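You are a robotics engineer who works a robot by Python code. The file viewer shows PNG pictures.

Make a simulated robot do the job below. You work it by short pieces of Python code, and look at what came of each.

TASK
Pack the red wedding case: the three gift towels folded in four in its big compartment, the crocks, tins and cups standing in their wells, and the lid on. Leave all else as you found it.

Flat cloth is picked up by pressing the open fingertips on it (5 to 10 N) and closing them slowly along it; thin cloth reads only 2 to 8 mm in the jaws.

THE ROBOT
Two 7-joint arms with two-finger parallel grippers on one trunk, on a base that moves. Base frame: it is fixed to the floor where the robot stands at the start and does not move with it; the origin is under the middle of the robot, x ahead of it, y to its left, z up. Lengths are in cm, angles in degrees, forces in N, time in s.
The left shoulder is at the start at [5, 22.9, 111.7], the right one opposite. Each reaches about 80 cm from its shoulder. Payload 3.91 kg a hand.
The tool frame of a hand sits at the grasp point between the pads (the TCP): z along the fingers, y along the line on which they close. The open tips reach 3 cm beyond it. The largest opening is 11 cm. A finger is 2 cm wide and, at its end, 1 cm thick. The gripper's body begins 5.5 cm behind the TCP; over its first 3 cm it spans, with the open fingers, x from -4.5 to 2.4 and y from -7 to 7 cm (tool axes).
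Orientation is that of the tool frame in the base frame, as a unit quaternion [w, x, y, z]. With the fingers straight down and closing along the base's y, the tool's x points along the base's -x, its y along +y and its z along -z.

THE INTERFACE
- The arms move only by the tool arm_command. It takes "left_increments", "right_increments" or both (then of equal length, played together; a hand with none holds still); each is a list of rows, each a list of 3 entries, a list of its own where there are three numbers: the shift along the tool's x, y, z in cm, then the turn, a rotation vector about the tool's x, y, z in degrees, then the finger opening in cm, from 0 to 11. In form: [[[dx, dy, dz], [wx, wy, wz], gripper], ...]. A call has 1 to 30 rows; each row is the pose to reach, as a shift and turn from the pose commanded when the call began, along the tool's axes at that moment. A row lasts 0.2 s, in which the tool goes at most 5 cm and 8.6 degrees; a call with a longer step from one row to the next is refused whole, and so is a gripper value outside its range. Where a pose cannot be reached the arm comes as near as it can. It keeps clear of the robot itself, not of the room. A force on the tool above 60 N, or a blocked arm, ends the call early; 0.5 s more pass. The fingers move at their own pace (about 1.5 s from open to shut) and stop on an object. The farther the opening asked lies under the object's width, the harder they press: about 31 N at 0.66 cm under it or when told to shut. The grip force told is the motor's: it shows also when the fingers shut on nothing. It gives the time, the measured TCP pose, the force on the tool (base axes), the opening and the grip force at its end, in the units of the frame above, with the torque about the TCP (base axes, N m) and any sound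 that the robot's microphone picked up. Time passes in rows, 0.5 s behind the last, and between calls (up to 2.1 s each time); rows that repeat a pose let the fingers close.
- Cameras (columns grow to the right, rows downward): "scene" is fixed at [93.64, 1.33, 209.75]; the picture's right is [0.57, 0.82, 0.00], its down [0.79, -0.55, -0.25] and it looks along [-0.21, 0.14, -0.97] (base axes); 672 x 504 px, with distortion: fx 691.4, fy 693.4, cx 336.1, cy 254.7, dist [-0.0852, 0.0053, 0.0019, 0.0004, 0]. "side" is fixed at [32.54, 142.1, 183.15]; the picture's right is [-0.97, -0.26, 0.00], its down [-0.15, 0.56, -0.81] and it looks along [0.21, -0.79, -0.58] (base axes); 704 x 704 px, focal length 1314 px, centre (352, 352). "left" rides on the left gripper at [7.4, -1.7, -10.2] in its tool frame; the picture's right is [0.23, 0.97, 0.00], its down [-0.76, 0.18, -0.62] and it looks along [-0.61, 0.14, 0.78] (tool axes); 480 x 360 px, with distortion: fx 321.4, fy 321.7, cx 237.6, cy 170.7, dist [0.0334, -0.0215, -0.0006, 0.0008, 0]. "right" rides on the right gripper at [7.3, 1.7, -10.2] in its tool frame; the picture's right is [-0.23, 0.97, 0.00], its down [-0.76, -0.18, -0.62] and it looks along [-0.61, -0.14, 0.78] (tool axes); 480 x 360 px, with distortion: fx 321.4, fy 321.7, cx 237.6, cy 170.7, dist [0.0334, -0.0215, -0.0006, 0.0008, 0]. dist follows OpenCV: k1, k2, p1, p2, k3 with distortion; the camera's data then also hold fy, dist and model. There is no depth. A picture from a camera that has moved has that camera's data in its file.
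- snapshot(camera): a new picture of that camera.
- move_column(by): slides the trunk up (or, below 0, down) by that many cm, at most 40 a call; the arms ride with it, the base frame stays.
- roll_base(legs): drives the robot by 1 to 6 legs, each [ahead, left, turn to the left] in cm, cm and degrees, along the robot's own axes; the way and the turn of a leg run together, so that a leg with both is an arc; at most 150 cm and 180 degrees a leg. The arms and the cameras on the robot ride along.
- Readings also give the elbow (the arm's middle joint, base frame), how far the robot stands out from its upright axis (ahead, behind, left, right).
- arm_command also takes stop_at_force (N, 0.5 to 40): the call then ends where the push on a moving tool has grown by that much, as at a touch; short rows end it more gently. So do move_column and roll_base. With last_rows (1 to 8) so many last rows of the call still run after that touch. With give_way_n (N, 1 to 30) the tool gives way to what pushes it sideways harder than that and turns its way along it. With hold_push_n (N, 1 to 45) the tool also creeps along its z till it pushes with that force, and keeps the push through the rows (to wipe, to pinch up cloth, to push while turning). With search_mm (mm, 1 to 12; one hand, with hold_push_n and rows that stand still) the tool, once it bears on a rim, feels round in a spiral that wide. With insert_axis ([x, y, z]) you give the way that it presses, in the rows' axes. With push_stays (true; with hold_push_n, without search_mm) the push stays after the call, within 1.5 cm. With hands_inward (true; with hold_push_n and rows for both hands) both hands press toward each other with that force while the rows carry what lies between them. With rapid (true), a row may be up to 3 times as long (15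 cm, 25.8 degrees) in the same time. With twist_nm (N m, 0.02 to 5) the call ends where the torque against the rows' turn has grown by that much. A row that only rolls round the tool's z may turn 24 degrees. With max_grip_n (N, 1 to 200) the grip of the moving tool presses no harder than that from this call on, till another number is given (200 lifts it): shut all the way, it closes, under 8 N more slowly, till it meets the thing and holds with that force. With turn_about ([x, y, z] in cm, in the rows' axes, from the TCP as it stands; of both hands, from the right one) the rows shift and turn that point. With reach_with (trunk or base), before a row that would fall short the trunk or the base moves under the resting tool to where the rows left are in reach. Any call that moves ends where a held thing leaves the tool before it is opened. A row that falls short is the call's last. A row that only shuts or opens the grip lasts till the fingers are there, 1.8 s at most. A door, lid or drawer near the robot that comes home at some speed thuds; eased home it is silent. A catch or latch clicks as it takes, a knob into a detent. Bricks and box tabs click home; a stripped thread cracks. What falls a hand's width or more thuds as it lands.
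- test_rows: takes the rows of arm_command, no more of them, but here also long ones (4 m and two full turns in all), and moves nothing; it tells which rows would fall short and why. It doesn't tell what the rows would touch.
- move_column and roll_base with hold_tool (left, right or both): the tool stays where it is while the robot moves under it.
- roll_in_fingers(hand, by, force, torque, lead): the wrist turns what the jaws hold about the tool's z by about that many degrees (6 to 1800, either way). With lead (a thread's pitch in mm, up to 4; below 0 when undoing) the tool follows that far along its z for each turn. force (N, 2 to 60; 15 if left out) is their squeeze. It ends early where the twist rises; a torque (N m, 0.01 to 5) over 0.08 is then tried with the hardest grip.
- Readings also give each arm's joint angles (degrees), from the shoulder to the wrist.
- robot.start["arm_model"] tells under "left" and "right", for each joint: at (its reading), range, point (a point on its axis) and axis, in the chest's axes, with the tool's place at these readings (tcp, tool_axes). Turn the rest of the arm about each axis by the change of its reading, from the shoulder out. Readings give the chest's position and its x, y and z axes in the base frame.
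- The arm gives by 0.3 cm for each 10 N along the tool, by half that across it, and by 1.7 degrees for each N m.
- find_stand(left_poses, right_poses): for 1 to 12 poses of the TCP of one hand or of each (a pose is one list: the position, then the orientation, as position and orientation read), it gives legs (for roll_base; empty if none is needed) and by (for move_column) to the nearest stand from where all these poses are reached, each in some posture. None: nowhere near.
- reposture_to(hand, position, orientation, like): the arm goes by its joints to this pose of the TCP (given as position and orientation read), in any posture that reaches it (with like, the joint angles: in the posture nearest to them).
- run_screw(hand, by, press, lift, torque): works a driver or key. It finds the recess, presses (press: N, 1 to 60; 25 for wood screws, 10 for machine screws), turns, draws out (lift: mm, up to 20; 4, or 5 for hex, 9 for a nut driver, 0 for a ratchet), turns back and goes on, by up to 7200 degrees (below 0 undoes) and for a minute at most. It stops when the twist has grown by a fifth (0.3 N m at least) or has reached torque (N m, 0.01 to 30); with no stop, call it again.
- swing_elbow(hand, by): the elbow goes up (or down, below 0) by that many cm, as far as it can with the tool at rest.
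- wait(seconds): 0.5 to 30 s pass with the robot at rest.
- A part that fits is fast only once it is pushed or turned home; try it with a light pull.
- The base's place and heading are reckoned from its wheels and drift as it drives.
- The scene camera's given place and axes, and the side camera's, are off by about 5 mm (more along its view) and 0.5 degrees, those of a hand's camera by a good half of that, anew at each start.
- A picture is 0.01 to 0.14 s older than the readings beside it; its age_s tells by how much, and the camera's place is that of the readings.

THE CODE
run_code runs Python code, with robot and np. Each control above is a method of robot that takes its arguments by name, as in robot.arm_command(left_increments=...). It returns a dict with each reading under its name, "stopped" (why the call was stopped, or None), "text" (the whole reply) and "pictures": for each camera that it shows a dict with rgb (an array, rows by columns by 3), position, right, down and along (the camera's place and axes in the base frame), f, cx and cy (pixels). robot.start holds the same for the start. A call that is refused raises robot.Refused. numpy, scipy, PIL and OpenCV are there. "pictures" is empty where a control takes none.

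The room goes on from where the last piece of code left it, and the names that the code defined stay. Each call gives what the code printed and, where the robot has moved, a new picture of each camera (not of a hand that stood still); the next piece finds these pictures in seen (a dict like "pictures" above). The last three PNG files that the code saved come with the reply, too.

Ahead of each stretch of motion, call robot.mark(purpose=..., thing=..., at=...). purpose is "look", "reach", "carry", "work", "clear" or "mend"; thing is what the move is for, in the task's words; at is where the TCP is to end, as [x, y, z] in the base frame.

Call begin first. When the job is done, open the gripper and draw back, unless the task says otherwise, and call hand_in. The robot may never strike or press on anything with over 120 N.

Request:
begin()

```text
The code runs in /workdir/runs/start0.
time_s: 0.0
left_position: [37.83, 24.85, 101.09]
left_orientation: [-0.001, -0.001, 1.0, -0.004]
left_force: [0.0, 0.0, 0.0]
left_wrist_torque: [0.0, 0.0, 0.0]
left_grip_width: 11.0
left_finger_force: 0.0
left_joint angles: [105.3, 62.1, -91.1, 120.0, 102.8, -96.8, 58.8]
left_elbow: [20.71, 49.41, 115.89]
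right_position: [41.6, -5.47, 99.22]
right_orientation: [0.001, 0.004, 1.0, -0.001]
right_force: [0.0, 0.0, 0.0]
right_wrist_torque: [0.0, 0.0, 0.0]
right_grip_width: 11.0
right_finger_force: 0.0
right_joint angles: [112.6, 23.9, -104.6, 103.2, -71.0, 80.8, -104.5]
right_elbow: [32.1, -33.7, 122.41]
trunk travel left (down, up): [-33.7, 16.6]
robot x, y, heading: [0.05, -0.2, 0.0]
stands out: [46.0, 30.0, 56.0, 40.0]
chest position: [-0.03, -0.0, 111.67]
chest axes: [[1.0, 0.0, 0.0], [0.0, 1.0, 0.0], [0.0, 0.0, 1.0]]
at 0 s; pictures: scene, right, left, side
```

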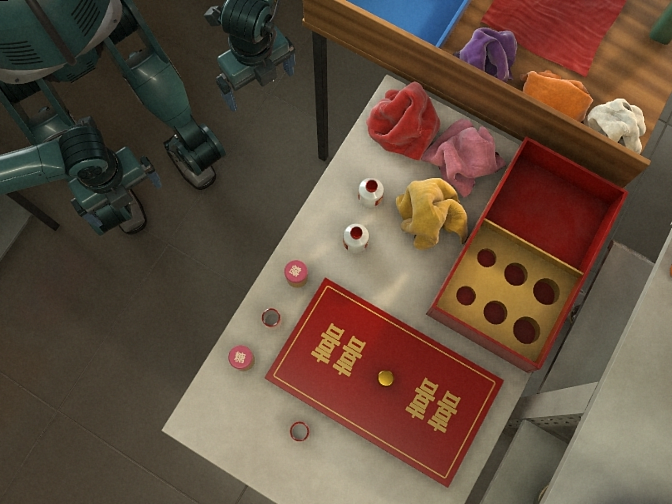

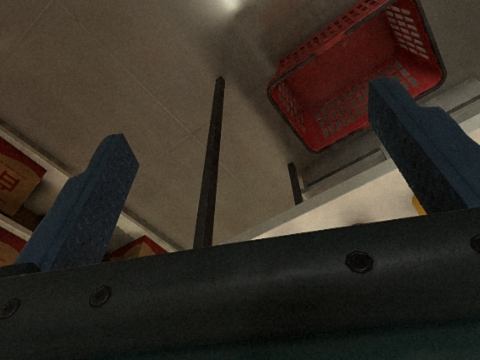

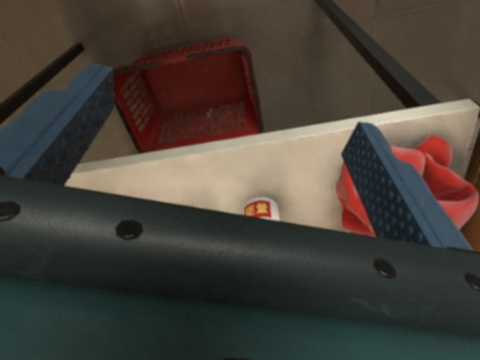

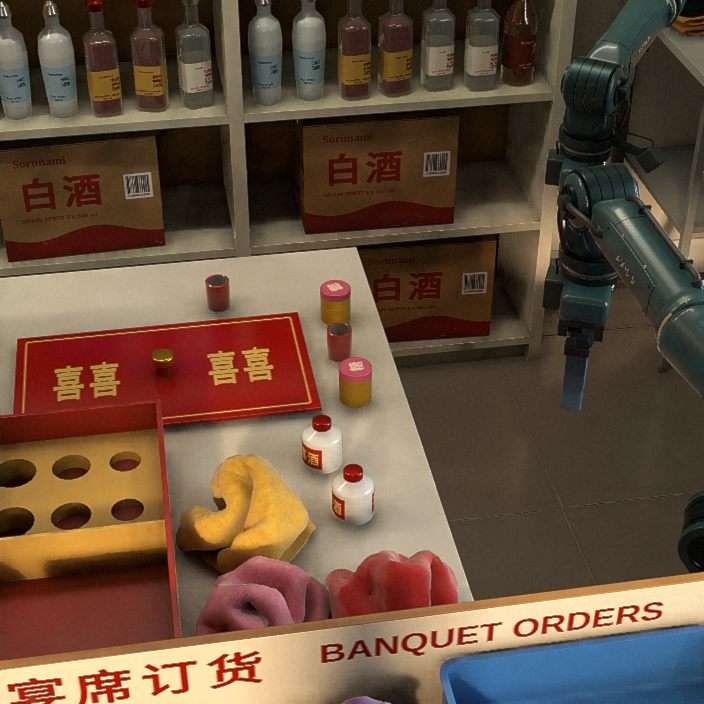

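```python
import numpy as np, cv2, json
from PIL import Image
print(robot.start.keys())
for k,v in robot.start.items():
    if k not in ('pictures','text'):
        print(k, v)
for k,p in robot.start['pictures'].items():
    print(k, {a:(b if a!='rgb' else b.shape) for a,b in p.items()})
P=robot.start['pictures']
def up(img,box,s,name):
    x0,y0,x1,y1=box
    im=Image.fromarray(img[y0:y1,x0:x1]).resize((int((x1-x0)*s),int((y1-y0)*s)),Image.LANCZOS)
    im.save(name)
up(P['scene']['rgb'],(150,40,672,504),2.6,'a.png')
up(P['side']['rgb'],(0,230,500,704),2.6,'b.png')
print([m for m in dir(robot) if not m.startswith('_')])
```

```text
dict_keys(['stopped', 'text', 'time_s', 'left_position', 'left_orientation', 'left_force', 'left_wrist_torque', 'left_grip_width', 'left_finger_force', 'left_joint angles', 'left_elbow', 'right_position', 'right_orientation', 'right_force', 'right_wrist_torque', 'right_grip_width', 'right_finger_force', 'right_joint angles', 'right_elbow', 'trunk travel left (down, up)', 'robot x, y, heading', 'stands out', 'chest position', 'chest axes', 'pictures', 'arm_model'])
stopped None
time_s 0.0
left_position [37.83, 24.85, 101.09]
left_orientation [-0.001, -0.001, 1.0, -0.004]
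left_force [0.0, 0.0, 0.0]
left_wrist_torque [0.0, 0.0, 0.0]
left_grip_width 11.0
left_finger_force 0.0
left_joint angles [105.3, 62.1, -91.1, 120.0, 102.8, -96.8, 58.8]
left_elbow [20.71, 49.41, 115.89]
right_position [41.6, -5.47, 99.22]
right_orientation [0.001, 0.004, 1.0, -0.001]
right_force [0.0, 0.0, 0.0]
right_wrist_torque [0.0, 0.0, 0.0]
right_grip_width 11.0
right_finger_force 0.0
right_joint angles [112.6, 23.9, -104.6, 103.2, -71.0, 80.8, -104.5]
right_elbow [32.1, -33.7, 122.41]
trunk travel left (down, up) [-33.7, 16.6]
robot x, y, heading [0.05, -0.2, 0.0]
stands out [46.0, 30.0, 56.0, 40.0]
chest position [-0.03, -0.0, 111.67]
chest axes [[1.0, 0.0, 0.0], [0.0, 1.0, 0.0], [0.0, 0.0, 1.0]]
arm_model {'left': {'at': [105.31, 62.1, -91.09, 120.01, 102.79, -96.76, 58.78], 'range': [[-66.0, 170.0], [-23.0, 147.0], [-147.0, 147.0], [2.0, 144.0], [-164.0, 164.0], [-115.0, 115.0], [-172.0, 172.0]], 'point': [[5.0, 16.46, 0.0], [5.0, 22.9, 0.0], [9.2, 31.12, 1.15], [20.71, 49.36, 4.26], [27.3, 42.29, 5.88], [37.84, 25.01, 8.42], [37.84, 24.96, 2.92]], 'axis': [[0.0, -1.0, 0.0], [-0.2641, 0.0, 0.9645], [-0.4513, -0.8838, -0.1236], [0.2479, 0.0089, -0.9688], [-0.5166, 0.8472, -0.1244], [-0.8541, -0.5201, 0.0052], [0.0009, 0.0085, 1.0]], 'slides': [False, False, False, False, False, False, False], 'tcp': [37.83, 24.85, -10.58], 'tool_axes': [[-1.0, -0.002, 0.0009], [-0.002, 1.0, -0.0085], [-0.0009, -0.0085, -1.0]]}, 'right': {'at': [112.57, 23.93, -104.62, 103.24, -71.01, 80.8, -104.48], 'range': [[-66.0, 170.0], [-23.0, 147.0], [-147.0, 147.0], [2.0, 144.0], [-164.0, 164.0], [-115.0, 115.0], [-172.0, 172.0]], 'point': [[5.0, -16.46, 0.0], [5.0, -22.9, 0.0], [12.85, -26.67, 3.26], [32.08, -33.7, 10.71], [36.37, -24.93, 9.82], [41.55, -5.47, 6.54], [41.56, -5.48, 1.04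]], 'axis': [[0.0, -1.0, 0.0], [0.3839, 0.0, -0.9234], [0.844, -0.4056, 0.3509], [-0.2769, 0.2306, 0.9328], [0.2537, 0.9539, -0.1605], [-0.9665, 0.2568, -0.0015], [0.0013, -0.001, -1.0]], 'slides': [False, False, False, False, False, False, False], 'tcp': [41.57, -5.49, -12.46], 'tool_axes': [[-1.0, 0.007, -0.0013], [0.007, 1.0, -0.001], [0.0013, -0.001, -1.0]]}}
scene {'position': array([ 93.64,   1.33, 209.75]), 'right': array([0.5728, 0.8197, 0.    ]), 'down': array([ 0.7936, -0.5546, -0.2502]), 'along': array([-0.2051,  0.1433, -0.9682]), 'f': 691.4, 'cx': 336.1, 'cy': 254.7, 'fy': 693.4, 'dist': array([-0.0852,  0.0053,  0.0019,  0.0004,  0.    ]), 'model': 'radial', 'age_s': 0.044, 'rgb': (504, 672, 3)}
right {'position': array([ 34.12,  -3.69, 109.44]), 'right': array([ 0.233 ,  0.9724, -0.    ]), 'down': array([ 0.7592, -0.182 ,  0.6249]), 'along': array([ 0.6076, -0.1456, -0.7807]), 'f': 321.4, 'cx': 237.6, 'cy': 170.7, 'fy': 321.7, 'dist': array([ 0.0334, -0.0215, -0.0006,  0.0008,  0.    ]), 'model': 'radial', 'age_s': 0.039, 'rgb': (360, 480, 3)}
left {'position': array([ 30.49,  23.17, 111.31]), 'right': array([-0.2302,  0.9732, -0.0078]), 'down': array([0.7611, 0.185 , 0.6218]), 'along': array([ 0.6064,  0.1372, -0.7832]), 'f': 321.4, 'cx': 237.6, 'cy': 170.7, 'fy': 321.7, 'dist': array([ 0.0334, -0.0215, -0.0006,  0.0008,  0.    ]), 'model': 'radial', 'age_s': 0.049, 'rgb': (360, 480, 3)}
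side {'position': array([ 32.54, 142.1 , 183.15]), 'right': array([-0.9666, -0.2563,  0.    ]), 'down': array([-0.1487,  0.561 , -0.8143]), 'along': array([ 0.2087, -0.7871, -0.5804]), 'f': 1313.7, 'cx': 352.0, 'cy': 352.0, 'age_s': 0.031, 'rgb': (704, 704, 3)}
['Refused', 'start']
at 0 s; pictures: a.png, b.png
```

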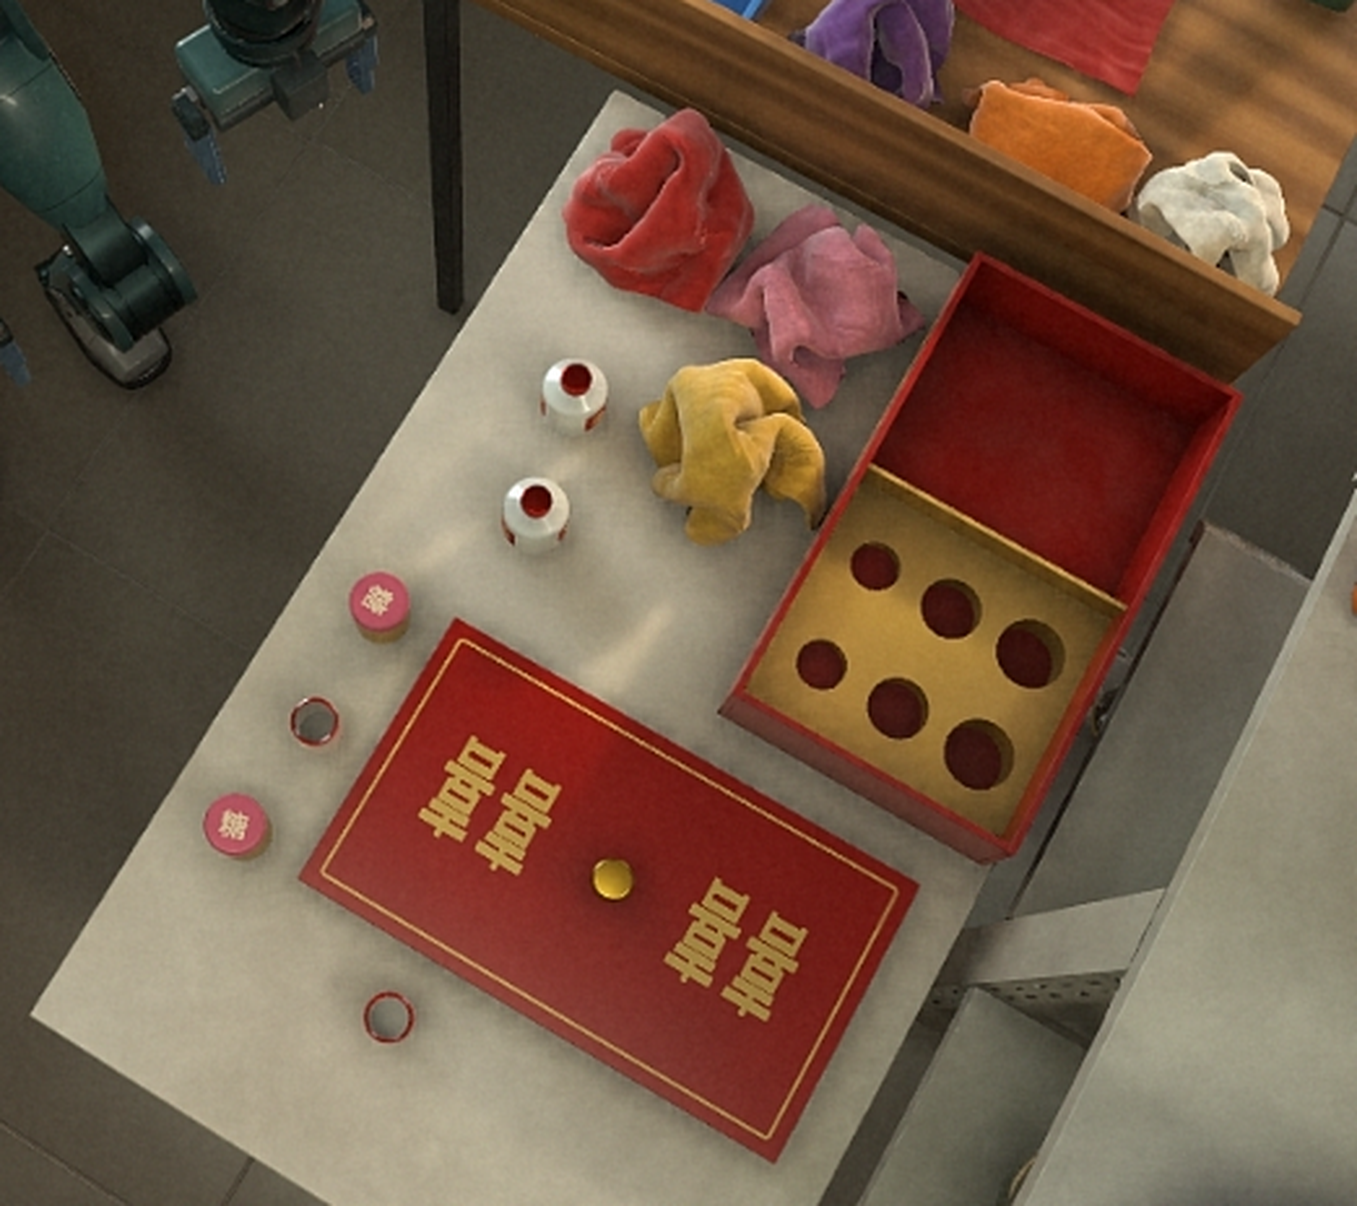

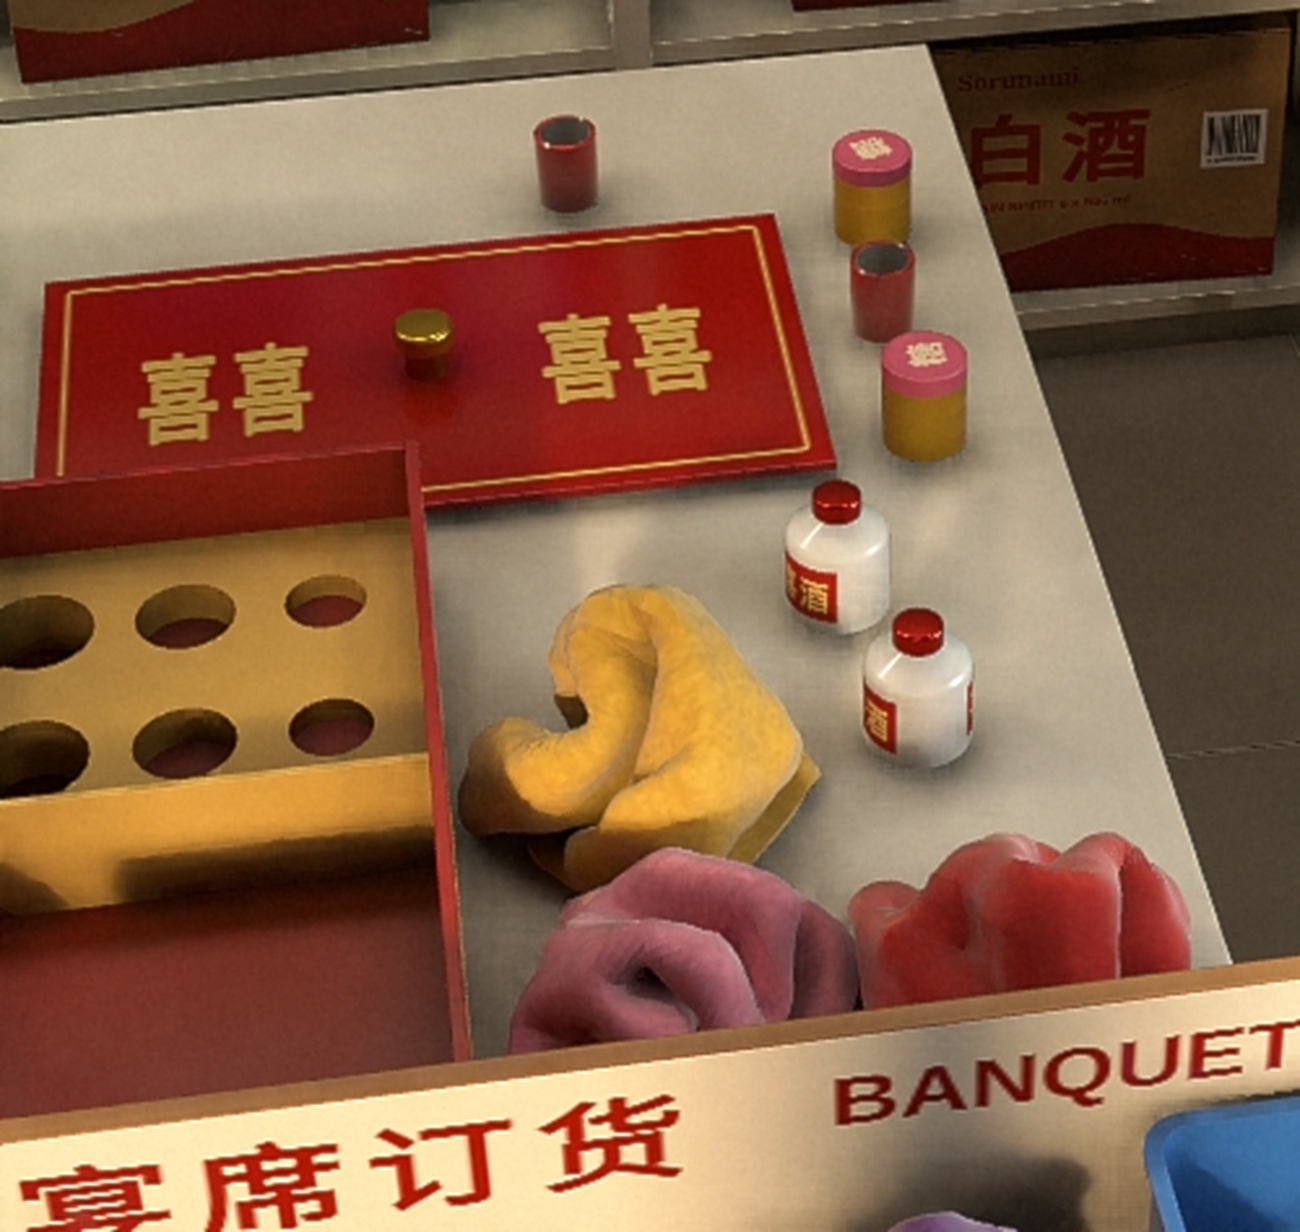

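```python
from scipy.spatial.transform import Rotation as Rot
def Kof(p):
    return np.array([[p['f'],0,p['cx']],[0,p.get('fy',p['f']),p['cy']],[0,0,1.]])
def Dof(p):
    return np.array(p['dist'],float) if 'dist' in p else np.zeros(5)
def Rof(p):
    return np.array([p['right'],p['down'],p['along']],float)
def ray(p,u,v):
    n=cv2.undistortPoints(np.array([[[u,v]]],float),Kof(p),Dof(p))[0,0]
    d=Rof(p).T@np.array([n[0],n[1],1.]); return np.array(p['position'],float), d/np.linalg.norm(d)
def onz(p,u,v,z):
    o,d=ray(p,u,v); return o+d*(z-o[2])/d[2]
def proj(p,X):
    X=np.atleast_2d(np.array(X,float))
    c=(X-np.array(p['position']))@Rof(p).T
    uv,_=cv2.projectPoints(c,np.zeros(3),np.zeros(3),Kof(p),Dof(p))
    return uv[:,0,:]
def tri(obs):
    A=np.zeros((3,3));b=np.zeros(3);rs=[]
    for p,u,v in obs:
        o,d=ray(p,u,v);M=np.eye(3)-np.outer(d,d);A+=M;b+=M@o;rs.append((o,M))
    X=np.linalg.solve(A,b)
    return X,[round(float(np.linalg.norm(M@(X-o))),2) for o,M in rs]
np.set_printoptions(precision=2,suppress=True,linewidth=160)
S0=P['scene'];D0=P['side']
def sa(x,y): return (150+x/2.6-0.5+0.19,40+y/2.6-0.5+0.19)
def sb(x,y): return (0+x/2.6-0.5+0.19,230+y/2.6-0.5+0.19)
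pairs={'table_near_right':((32,1015),(925,44)),
'lid_nr':((300,878),(774,214)),'lid_nl':((456,618),(836,464)),'lid_fr':((775,1162),(45,283)),
'knob':((613,878),(424,325)),
'cup1':((388,1016),(565,132)),'cup2':((314,720),(883,258)),
'tin1':((235,825),(872,150)),'tin2':((379,600),(924,353)),
'crock1':((536,499),(836,492)),'crock2':((576,378),(918,621)),
'case_nr':((732,696),(412,441)),
'well_s1':((821,664),(325,601)),'well_s2':((875,566),(331,727)),
'well_m1':((897,708),(185,616)),'well_m2':((950,609),(184,743)),
'div_n':((870,466),(428,757))}
for k,(a,b) in pairs.items():
    print(k,*tri([(S0,*sa(*a)),(D0,*sb(*b))]))
```

```text
table_near_right [ 75.58 -24.37  80.43] [0.55, 0.55]
lid_nr [78.49 -3.48 81.42] [0.52, 0.52]
lid_nl [69.36 16.29 81.16] [0.55, 0.55]
lid_fr [113.23  12.52  81.35] [0.57, 0.57]
knob [91.22 14.41 84.08] [0.53, 0.53]
cup1 [90.07 -3.54 84.68] [0.61, 0.61]
cup2 [70.4   3.55 84.69] [0.61, 0.61]
tin1 [73.42 -5.01 85.4 ] [0.54, 0.54]
tin2 [66.03 12.06 85.51] [0.58, 0.58]
crock1 [66.66 25.25 86.86] [0.6, 0.6]
crock2 [60.83 32.91 86.8 ] [0.56, 0.56]
case_nr [86.05 27.99 87.91] [0.58, 0.58]
well_s1 [87.6  35.43 84.08] [0.58, 0.58]
well_s2 [84.13 43.06 84.04] [0.56, 0.56]
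well_m1 [93.23 37.97 84.04] [0.58, 0.58]
well_m2 [89.77 45.6  84.01] [0.57, 0.57]
div_n [78.23 46.42 86.71] [0.48, 0.48]
at 0 s; pictures: none, as the robot has not moved
```

```python
ZT=80.4
for k,(a,z) in {'t_nr':((32,1015),ZT),'t_nl':((615,90),ZT),'t_e1':((330,1205),ZT),'t_far1':((820,1205),ZT),'t_far2':((985,865),ZT),'t_left':((955,262),ZT),
  'case_nr':((732,696),87.9),'case_nl':((977,253),87.9),'case_fl':((1243,396),87.9),'case_fr':((1012,856),87.9),
  'lid_nr':((300,878),81.3),'lid_nl':((456,618),81.3),'lid_fr':((775,1162),81.3),'lid_fl':((919,885),81.3)}.items():
    print(k,onz(S0,*sa(*a),z))
def ortho(p,z,x0,x1,y0,y1,s=10,F=None,grid=5):
    # picture: up = +x(local), left = +y(local)
    xs=np.arange(x1,x0,-1/s);ys=np.arange(y1,y0,-1/s)
    Y,X=np.meshgrid(ys,xs)
    pts=np.stack([X.ravel(),Y.ravel(),np.full(X.size,z)],1)
    if F is not None: pts=F(pts)
    uv=proj(p,pts).astype(np.float32)
    im=cv2.remap(p['rgb'],uv[:,0].reshape(X.shape),uv[:,1].reshape(X.shape),cv2.INTER_CUBIC)
    im=np.ascontiguousarray(im)
    if grid:
        ov=im.copy()
        for x in np.arange(np.ceil(x0/grid)*grid,x1,grid):
            r=int(round((x1-x)*s));cv2.line(ov,(0,r),(im.shape[1],r),(0,255,255),1)
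        for y in np.arange(np.ceil(y0/grid)*grid,y1,grid):
            c=int(round((y1-y)*s));cv2.line(ov,(c,0),(c,im.shape[0]),(0,255,255),1)
        im=cv2.addWeighted(ov,0.25,im,0.75,0)
        for x in np.arange(np.ceil(x0/grid)*grid,x1,grid):
            r=int(round((x1-x)*s));cv2.putText(im,'%g'%x,(2,r-2),0,0.4,(0,255,255),1)
        for y in np.arange(np.ceil(y0/grid)*grid,y1,grid):
            c=int(round((y1-y)*s));cv2.putText(im,'%g'%y,(c+2,12),0,0.4,(0,255,255),1)
    return im
Image.fromarray(ortho(S0,ZT,10,135,-45,100,8,grid=10)).save('a.png')
```

```text
t_nr [ 75.06 -24.6   80.4 ]
t_nl [40.42 51.28 80.4 ]
t_e1 [ 97.57 -14.39  80.4 ]
t_far1 [116.95  13.18  80.4 ]
t_far2 [105.32  36.97  80.4 ]
t_left [67.68 64.41 80.4 ]
case_nr [85.52 27.75 87.9 ]
case_nl [69.55 62.57 87.9 ]
case_fl [89.42 71.71 87.9 ]
case_fr [105.24  36.79  87.9 ]
lid_nr [77.99 -3.69 81.3 ]
lid_nl [68.87 16.08 81.3 ]
lid_fr [112.72  12.28  81.3 ]
lid_fl [103.6   31.97  81.3 ]
at 0 s; pictures: a.png
```

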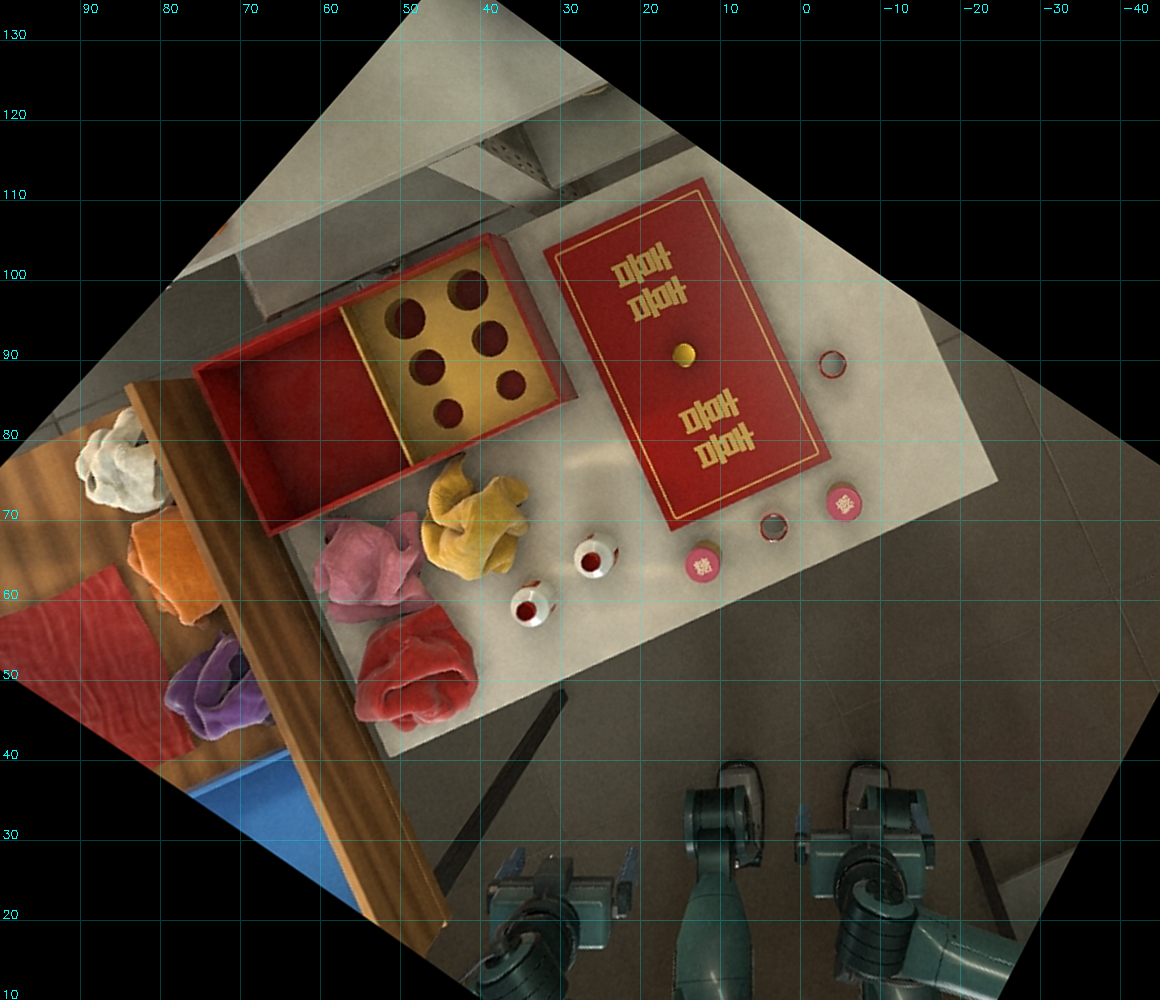

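```python
TH=np.radians(24.55)
RT=np.array([[np.cos(TH),-np.sin(TH),0],[np.sin(TH),np.cos(TH),0],[0,0,1]])
def W(p): return np.array(p,float)@RT.T     # table frame -> base frame
def T(p): return np.array(p,float)@RT       # base frame -> table frame
Image.fromarray(ortho(S0,ZT,50,120,-60,45,12,F=W)).save('a.png')
up(S0['rgb'],(0,0,340,260),4,'b.png')
up(D0['rgb'],(400,0,704,704),2,'c.png')
for k,(u,v,z) in {'footL':(205,188,3),'footR':(135,232,3),'legN':(323,159,0),'legR':(55,228,0)}.items():
    X=onz(S0,u,v,z);print(k,X,T(X))
PL=P['left'];PR=P['right']
print('left cam leg', T(onz(PL,80,47,0)), 'right cam leg',T(onz(PR,221,78,0)),T(onz(PR,291,163,0)))
print('basket',[T(onz(PR,u,v,22)) for u,v in [(268,85),(392,0),(446,75),(312,152)]])
print('basket',[T(onz(PL,u,v,22)) for u,v in [(112,70),(245,42),(262,130),(135,152)]])
# board top line in side: (0,660)-(704,574); in scene
for z in (90,93,96,99,102):
    a=T(onz(D0,0,662,z));b=T(onz(D0,700,574,z));c=T(onz(S0,647,165,z));d=T(onz(S0,305,0,z))
    print(z,a,b,c,d)
```

```text
footL [ 8.02 10.27  3.  ] [11.56  6.01  3.  ]
footR [  7.63 -15.6    3.  ] [  0.46 -17.36   3.  ]
legN [20.45 47.27  0.  ] [38.24 34.5   0.  ]
legR [ -9.85 -36.58   0.  ] [-24.16 -29.18   0.  ]
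left cam leg [ 61.56 -51.58   0.  ] right cam leg [ 61.84 -50.28   0.  ] [109.24 -50.92   0.  ]
basket [array([ 65.24, -34.43,  22.  ]), array([65.97,  1.43, 22.  ]), array([93.52,  6.08, 22.  ]), array([ 93.59, -36.28,  22.  ])]
basket [array([ 64.32, -33.99,  22.  ]), array([63.96,  4.43, 22.  ]), array([91.85,  4.88, 22.  ]), array([ 92.25, -38.71,  22.  ])]
90 [106.73  29.79  90.  ] [39.11 29.93 90.  ] [111.71  33.85  90.  ] [37.9  31.17 90.  ]
93 [106.14  32.56  93.  ] [40.7 32.7 93. ] [111.06  32.05  93.  ] [39.1  29.44 93.  ]
96 [105.56  35.32  96.  ] [42.3  35.46 96.  ] [110.41  30.26  96.  ] [40.3  27.72 96.  ]
99 [104.98  38.09  99.  ] [43.89 38.22 99.  ] [109.76  28.47  99.  ] [41.5  25.99 99.  ]
102 [104.4   40.86 102.  ] [ 45.49  40.99 102.  ] [109.11  26.68 102.  ] [ 42.7   24.27 102.  ]
at 0 s; pictures: a.png, b.png, c.png
```

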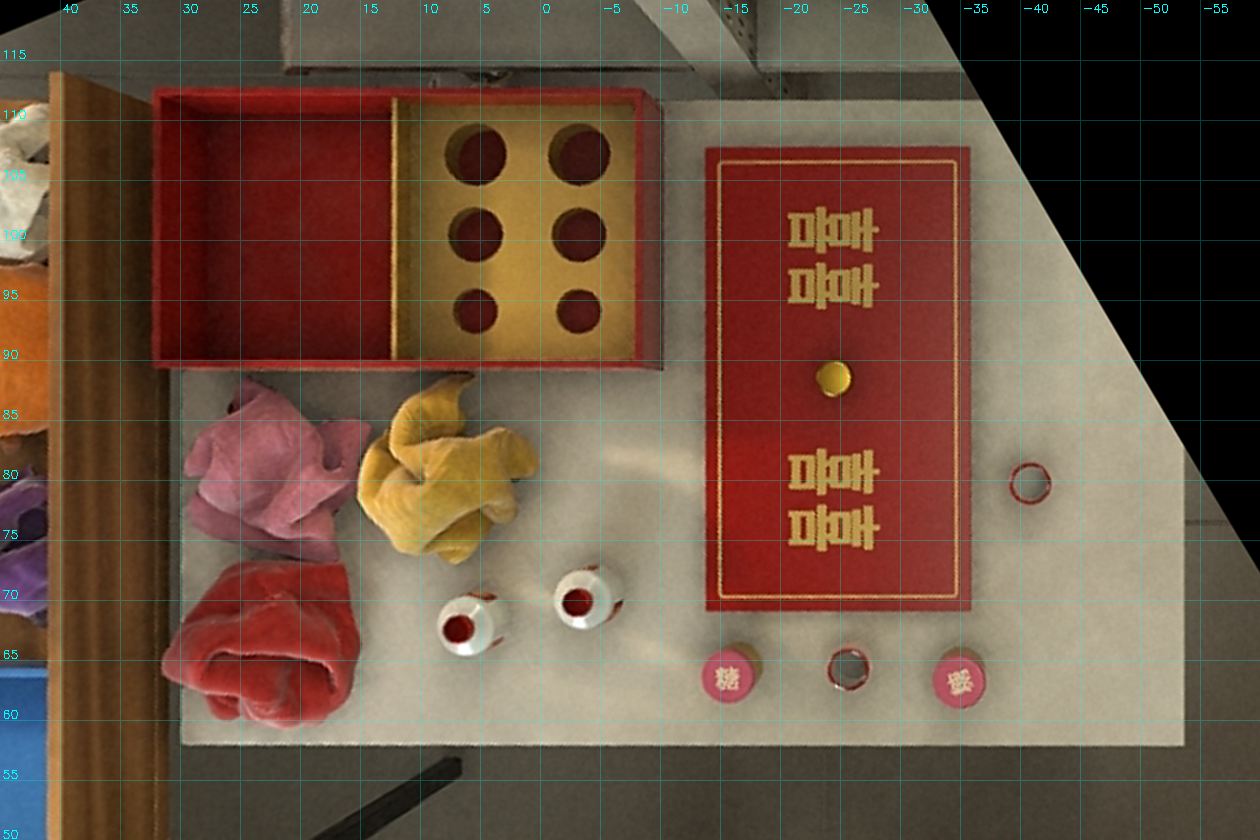

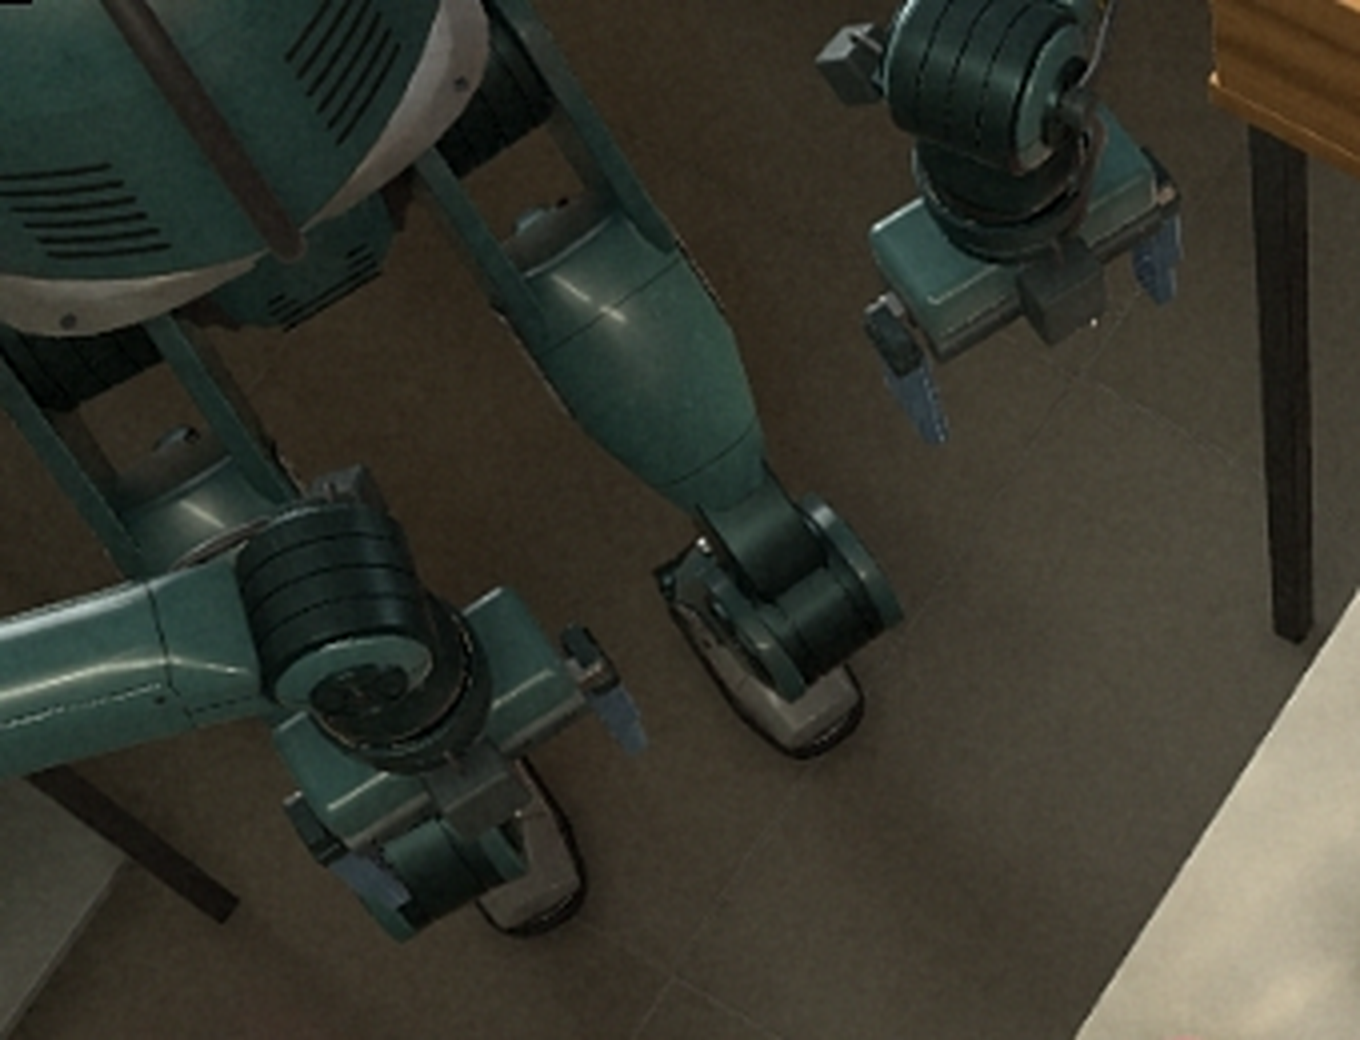

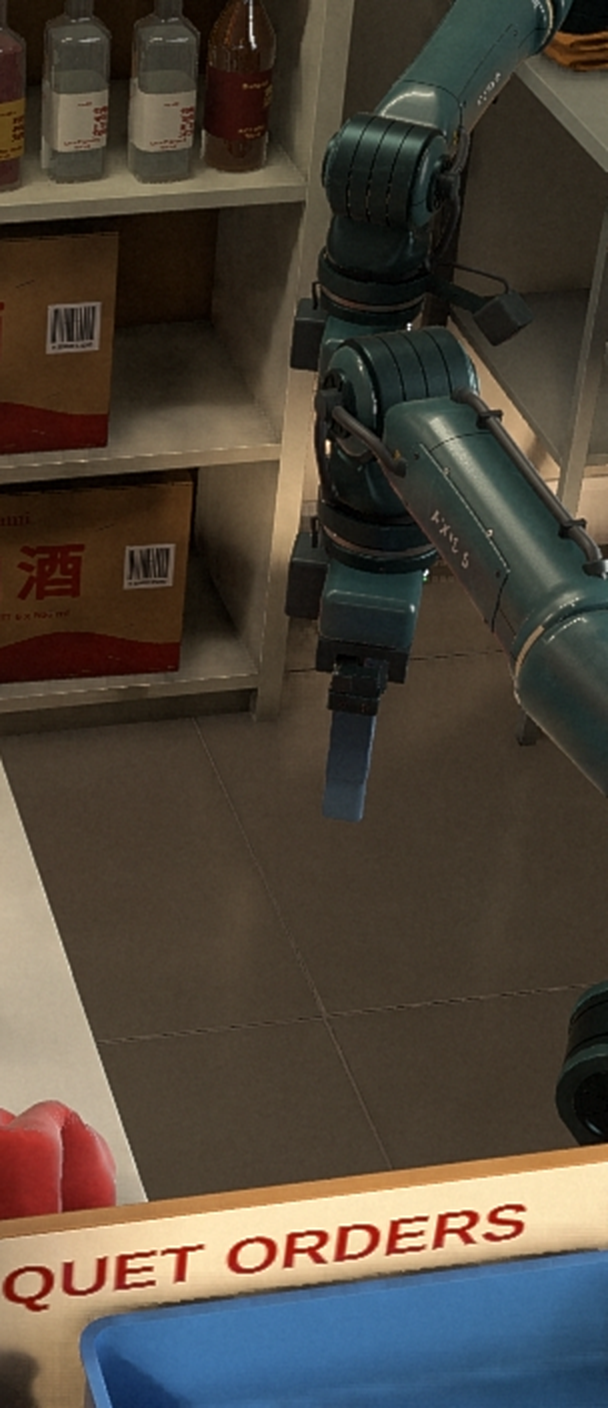

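```python
AM=robot.start['arm_model']
def q2R(q): return Rot.from_quat([q[1],q[2],q[3],q[0]]).as_matrix()
def R2q(R):
    q=Rot.from_matrix(R).as_quat(); return [float(q[3]),float(q[0]),float(q[1]),float(q[2])]
def Rz(a): return Rot.from_euler('z',a,degrees=True).as_matrix()
def Ry(a): return Rot.from_euler('y',a,degrees=True).as_matrix()
def Rx(a): return Rot.from_euler('x',a,degrees=True).as_matrix()
RD=np.array([[-1,0,0],[0,1,0],[0,0,-1.]])
def ori(yaw=0,tilt=0,roll=0):
    # table-frame yaw; tilt>0: fingers point ahead (about the closing line); roll: about tool x
    return RT@Rz(yaw)@Ry(-tilt)@RD@Rx(roll)
def fk(hand,q):
    m=AM[hand];R=np.eye(3);t=np.zeros(3);pts=[];axs=[]
    for i in range(7):
        a=np.array(m['axis'][i]);a=a/np.linalg.norm(a);p=np.array(m['point'][i])
        pts.append(R@p+t);axs.append(R@a)
        Ri=Rot.from_rotvec(a*np.radians(q[i]-m['at'][i])).as_matrix()
        t=R@(p-Ri@p)+t;R=R@Ri
    return R@np.array(m['tcp'])+t, R@np.array(m['tool_axes']).T, np.array(pts), np.array(axs)
print('knee',tri([(S0,203,147),(D0,700,535)]))
for z in (70,80,90,100,110): print('chest tip',z,onz(S0,72,62,z),'pelvis',onz(S0,85,76,z))
print('shelf foot',T(onz(D0,536,357,0)))
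items={'cup1':(80.5,-40.6),'cup2':(65.5,-26.0),'tin1':(64.7,-35.0),'tin2':(65.1,-16.5),'crock1':(71.1,-4.7),'crock2':(69.0,4.7)}
def pose(u,v,z,**k): return [float(a) for a in W([u,v,z])]+R2q(ori(**k))
for tilt in (0,15,25,35):
    L=[pose(71.1,-4.7,86.5,tilt=tilt),pose(69,4.7,86.5,tilt=tilt),pose(107,-4.2,87,tilt=tilt),pose(107,4.2,87,tilt=tilt),pose(107,-4.2,94,tilt=tilt)]
    Rr=[pose(80.5,-40.6,86,tilt=tilt),pose(65.5,-26,86,tilt=tilt),pose(64.7,-35,86,tilt=tilt),pose(65.1,-16.5,86,tilt=tilt),pose(94.4,4.2,87,tilt=tilt,yaw=20),pose(100.6,4.2,87,tilt=tilt,yaw=20)]
    try:
        r=robot.find_stand(left_poses=L,right_poses=Rr);print(tilt,r if not isinstance(r,dict) else {k:v for k,v in r.items() if k!='pictures'})
    except Exception as e: print(tilt,e)
```

```text
knee (array([22.97, 11.87, 65.45]), [2.16, 2.16])
chest tip 70 [-8.29 -1.62 70.  ] pelvis [-3.28 -0.88 70.  ]
chest tip 80 [-0.99 -1.41 80.  ] pelvis [ 3.65 -0.72 80.  ]
chest tip 90 [ 6.3  -1.19 90.  ] pelvis [10.59 -0.56 90.  ]
chest tip 100 [ 13.59  -0.98 100.  ] pelvis [ 17.52  -0.4  100.  ]
chest tip 110 [ 20.89  -0.77 110.  ] pelvis [ 24.46  -0.25 110.  ]
shelf foot [   2.36 -128.12    0.  ]
0 {'stopped': None, 'text': 'legs: None\nby: None', 'legs': None, 'by': None}
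15 {'stopped': None, 'text': 'legs: None\nby: None', 'legs': None, 'by': None}
25 {'stopped': None, 'text': 'legs: None\nby: None', 'legs': None, 'by': None}
35 {'stopped': None, 'text': 'legs: None\nby: None', 'legs': None, 'by': None}
at 0 s; pictures: scene, side
```

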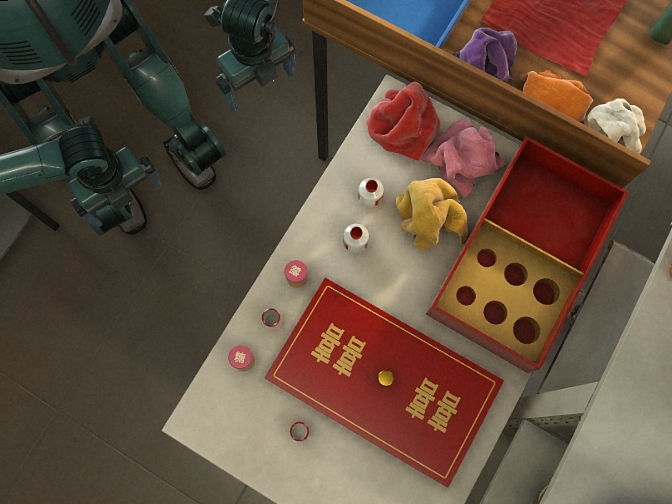

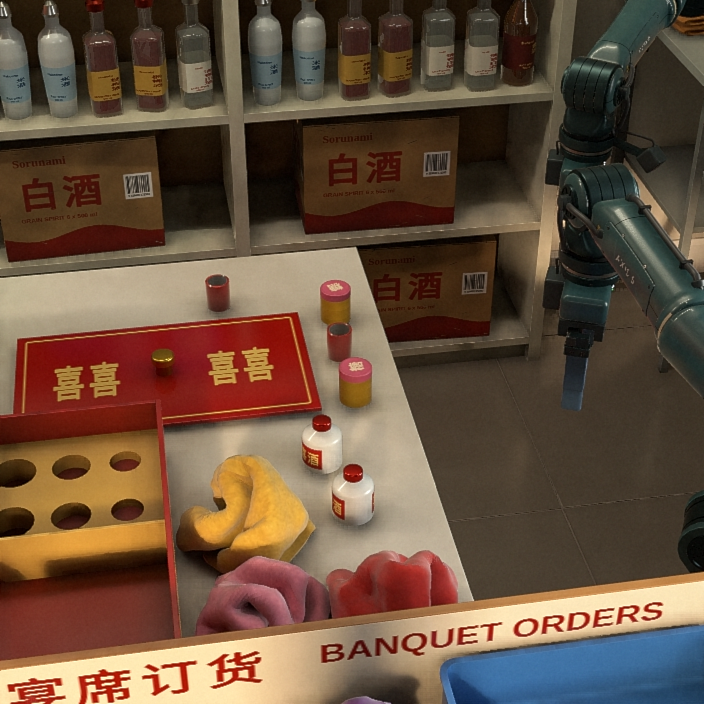

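```python
from scipy.optimize import least_squares
def ik(hand,p,R,q0,elbow_w=0.0,iters=80):
    rg=np.array(AM[hand]['range']);q=np.clip(np.array(q0,float),rg[:,0]+1,rg[:,1]-1)
    for it in range(iters):
        P_,R_,pts,axs=fk(hand,q)
        e=np.r_[p-P_,20*Rot.from_matrix(R@R_.T).as_rotvec()]
        J=np.vstack([np.cross(axs,P_-pts).T,20*axs.T])
        mid=(rg[:,0]+rg[:,1])/2;hw=(rg[:,1]-rg[:,0])/2;s=(q-mid)/hw
        w=1/(1+30*np.abs(s)**12)
        Jw=J*w
        Ji=(w[:,None]*Jw.T)@np.linalg.inv(Jw@Jw.T+0.5*np.eye(6))
        dq=Ji@e+(np.eye(7)-Ji@J)@(-0.08*np.sign(s)*np.abs(s)**7)
        dq=np.degrees(dq);dq*=min(1,12/max(1e-9,np.abs(dq).max()))
        q=np.clip(q+dq,rg[:,0]+.5,rg[:,1]-.5)
        if np.abs(dq).max()<0.05:break
    P_,R_,pts,axs=fk(hand,q)
    return q,np.linalg.norm(p-P_),np.degrees(np.linalg.norm(Rot.from_matrix(R@R_.T).as_rotvec())),pts
Q0={h:np.array(AM[h]['at']) for h in ('left','right')}
def chk(hand,stand,uvz,R,q0=None):
    ub,vb,yb,zc=stand
    Rc=RT@Rz(yb);pc=W([ub,vb,zc])
    q,ep,er,pts=ik(hand,Rc.T@(W(uvz)-pc),Rc.T@R,Q0[hand] if q0 is None else q0)
    return q,ep,er,T(pts[3]@Rc.T+pc),T(pts[5]@Rc.T+pc)
for st in [(40,-8,0,111.7),(42,-12,0,115)]:
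  for tilt in (10,25):
    print(st,tilt)
    for hand,uvz,yaw in [('left',(71.1,-4.7,86.5),-25),('left',(69,4.7,86.5),-15),('left',(107,-4.2,87),-10),('left',(107,4.2,87),0),('right',(80.5,-40.6,86),0),('right',(65.5,-26,86),20),('right',(64.7,-35,86),20),('right',(65.1,-16.5,86),30),('right',(94.4,4.2,87),25),('right',(100.6,4.2,87),25),('right',(100.6,-4.2,87),25)]:
        q,ep,er,el,wr=chk(hand,st,uvz,ori(yaw,tilt));print('  ',hand,uvz,q.round(0),round(ep,1),round(er,1),el.round(0))
for L,Rr in [([pose(107,-4.2,87,tilt=25)],[]),([pose(107,-4.2,87,tilt=25),pose(69,4.7,86.5,tilt=25)],[]),([],[pose(100.6,4.2,87,tilt=25,yaw=25),pose(65.1,-16.5,86,tilt=25,yaw=25)])]:
    try:
        kw={}
        if L:kw['left_poses']=L
        if Rr:kw['right_poses']=Rr
        print(robot.find_stand(**kw)['text'])
    except Exception as e: print(e)
```

```text
(40, -8, 0, 111.7) 10
   left (71.1, -4.7, 86.5) [  86.   24. -101.  128.   70.  -81.   82.] 0.0 0.0 [ 74.  26. 109.]
   left (69, 4.7, 86.5) [  84.   44. -101.  141.   66.  -83.   84.] 0.3 0.8 [ 68.  35. 109.]
   left (107, -4.2, 87) [ 84. -11. -88.  13.  83. -74.  14.] 0.4 1.2 [ 75.   7. 109.]
   left (107, 4.2, 87) [ 81.   4. -78.  30.  71. -79.  26.] 0.0 0.0 [ 76.  15. 107.]
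   right (80.5, -40.6, 86) [  86.   74.  -99.  119. -105.   72. -133.] 0.0 0.0 [ 55. -60. 111.]
   right (65.5, -26, 86) [  75.   59.  -96.  144. -115.   83. -112.] 2.7 4.5 [ 62. -56. 107.]
   right (64.7, -35, 86) [  67.   87.  -88.  144. -111.   73. -139.] 3.2 4.4 [ 48. -62. 110.]
   right (65.1, -16.5, 86) [  86.   32. -105.  142. -115.   81.  -97.] 0.6 1.5 [ 72. -46. 109.]
   right (94.4, 4.2, 87) [  84.  -13.  -93.   47.  -99.   77. -144.] 0.1 0.2 [ 75. -22. 108.]
   right (100.6, 4.2, 87) [  85.  -19.  -99.   26.  -90.   70. -158.] 1.4 3.5 [ 73. -19. 109.]
   right (100.6, -4.2, 87) [  87.   -5.  -98.   42.  -90.   73. -157.] 0.2 0.6 [ 76. -26. 110.]
(40, -8, 0, 111.7) 25
   left (71.1, -4.7, 86.5) [  82.   26. -103.  137.   48.  -83.   90.] 0.1 0.1 [ 73.  27. 108.]
   left (69, 4.7, 86.5) [  82.   44. -105.  144.   47.  -84.   91.] 2.4 3.7 [ 68.  35. 108.]
   left (107, -4.2, 87) [ 75.   4. -73.  48.  55. -70.  33.] 0.0 0.0 [ 75.  15. 104.]
   left (107, 4.2, 87) [ 74.  16. -73.  57.  54. -73.  41.] 0.0 0.0 [ 74.  21. 104.]
   right (80.5, -40.6, 86) [  80.   81.  -97.  128. -123.   62. -124.] 0.0 0.0 [ 52. -61. 110.]
   right (65.5, -26, 86) [  64.   66.  -93.  144. -136.   78. -112.] 7.0 8.8 [ 58. -58. 105.]
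   right (64.7, -35, 86) [  11.  105.  -47.  144. -130.   40. -132.] 6.8 3.7 [ 45. -61. 118.]
   right (65.1, -16.5, 86) [  85.   32. -111.  144. -135.   81.  -89.] 3.6 4.9 [ 72. -46. 108.]
   right (94.4, 4.2, 87) [  86.   -5. -100.   66. -109.   63. -128.] 0.0 0.0 [ 76. -26. 109.]
   right (100.6, 4.2, 87) [  84.  -12.  -97.   43. -104.   61. -145.] 0.1 0.1 [ 75. -23. 108.]
   right (100.6, -4.2, 87) [  91.    4. -107.   63.  -98.   55. -140.] 0.0 0.0 [ 76. -31. 112.]
(42, -12, 0, 115) 10
   left (71.1, -4.7, 86.5) [  78.   33. -102.  134.   60.  -83.   80.] 0.0 0.1 [ 73.  26. 109.]
   left (69, 4.7, 86.5) [ 72.  54. -99. 143.  57. -83.  76.] 0.8 1.9 [ 66.  35. 109.]
   left (107, -4.2, 87) [ 77.   3. -77.  36.  69. -77.  22.] 0.0 0.0 [ 77.  11. 108.]
   left (107, 4.2, 87) [ 76.  15. -78.  45.  70. -78.  30.] 0.0 0.0 [ 77.  17. 108.]
   right (80.5, -40.6, 86) [  78.   70.  -98.  123. -113.   71. -122.] 0.0 0.0 [ 59. -63. 112.]
   right (65.5, -26, 86) [  73.   45. -105.  144. -126.   84.  -97.] 2.1 3.5 [ 69. -56. 108.]
   right (64.7, -35, 86) [  54.   76.  -86.  144. -125.   76. -126.] 4.3 5.6 [ 55. -64. 109.]
   right (65.1, -16.5, 86) [  81.   21. -110.  139. -123.   82.  -87.] 0.2 0.4 [ 76. -44. 110.]
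   right (94.4, 4.2, 87) [  78.  -18.  -90.   43. -106.   75. -142.] 0.4 1.1 [ 75. -23. 109.]
   right (100.6, 4.2, 87) [  78.  -21.  -87.   28. -107.   70. -153.] 2.4 5.1 [ 75. -22. 109.]
   right (100.6, -4.2, 87) [  83.  -11.  -99.   38.  -93.   71. -154.] 0.1 0.4 [ 77. -27. 111.]
(42, -12, 0, 115) 25
   left (71.1, -4.7, 86.5) [  71.   36. -103.  141.   37.  -85.   85.] 0.4 0.6 [ 72.  27. 106.]
   left (69, 4.7, 86.5) [ 61.  58. -97. 144.  33. -82.  79.] 4.1 5.1 [ 63.  36. 106.]
   left (107, -4.2, 87) [ 70.  14. -73.  60.  53. -69.  36.] 0.0 0.0 [ 76.  16. 105.]
   left (107, 4.2, 87) [ 69.  24. -72.  65.  52. -71.  42.] 0.0 0.0 [ 74.  22. 105.]
   right (80.5, -40.6, 86) [  73.   75.  -99.  132. -134.   63. -112.] 0.0 0.0 [ 56. -64. 112.]
   right (65.5, -26, 86) [  82.   42. -124.  144. -149.   80.  -81.] 5.7 7.2 [ 71. -54. 110.]
   right (64.7, -35, 86) [ -35.   71.   -5.  144. -145.   65. -140.] 7.7 7.1 [ 43. -64. 106.]
   right (65.1, -16.5, 86) [  86.   15. -121.  143. -142.   82.  -72.] 1.0 1.8 [ 77. -41. 112.]
   right (94.4, 4.2, 87) [  77.  -11.  -94.   60. -120.   67. -127.] 0.0 0.0 [ 76. -27. 108.]
   right (100.6, 4.2, 87) [  77.  -18.  -91.   39. -115.   61. -143.] 0.4 0.9 [ 75. -24. 109.]
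   right (100.6, -4.2, 87) [  86.   -2. -106.   60. -104.   55. -136.] 0.0 0.0 [ 78. -32. 112.]
legs: [[30.0, 7.5, 0.0], [0.0, 0.0, -30.0]]
by: 0.0
legs: [[37.5, -7.5, 0.0], [0.0, 0.0, -30.0]]
by: -20.0
legs: [[22.5, 15.0, 0.0], [0.0, 0.0, 90.0]]
by: 10.0
at 0 s; pictures: scene, side
```

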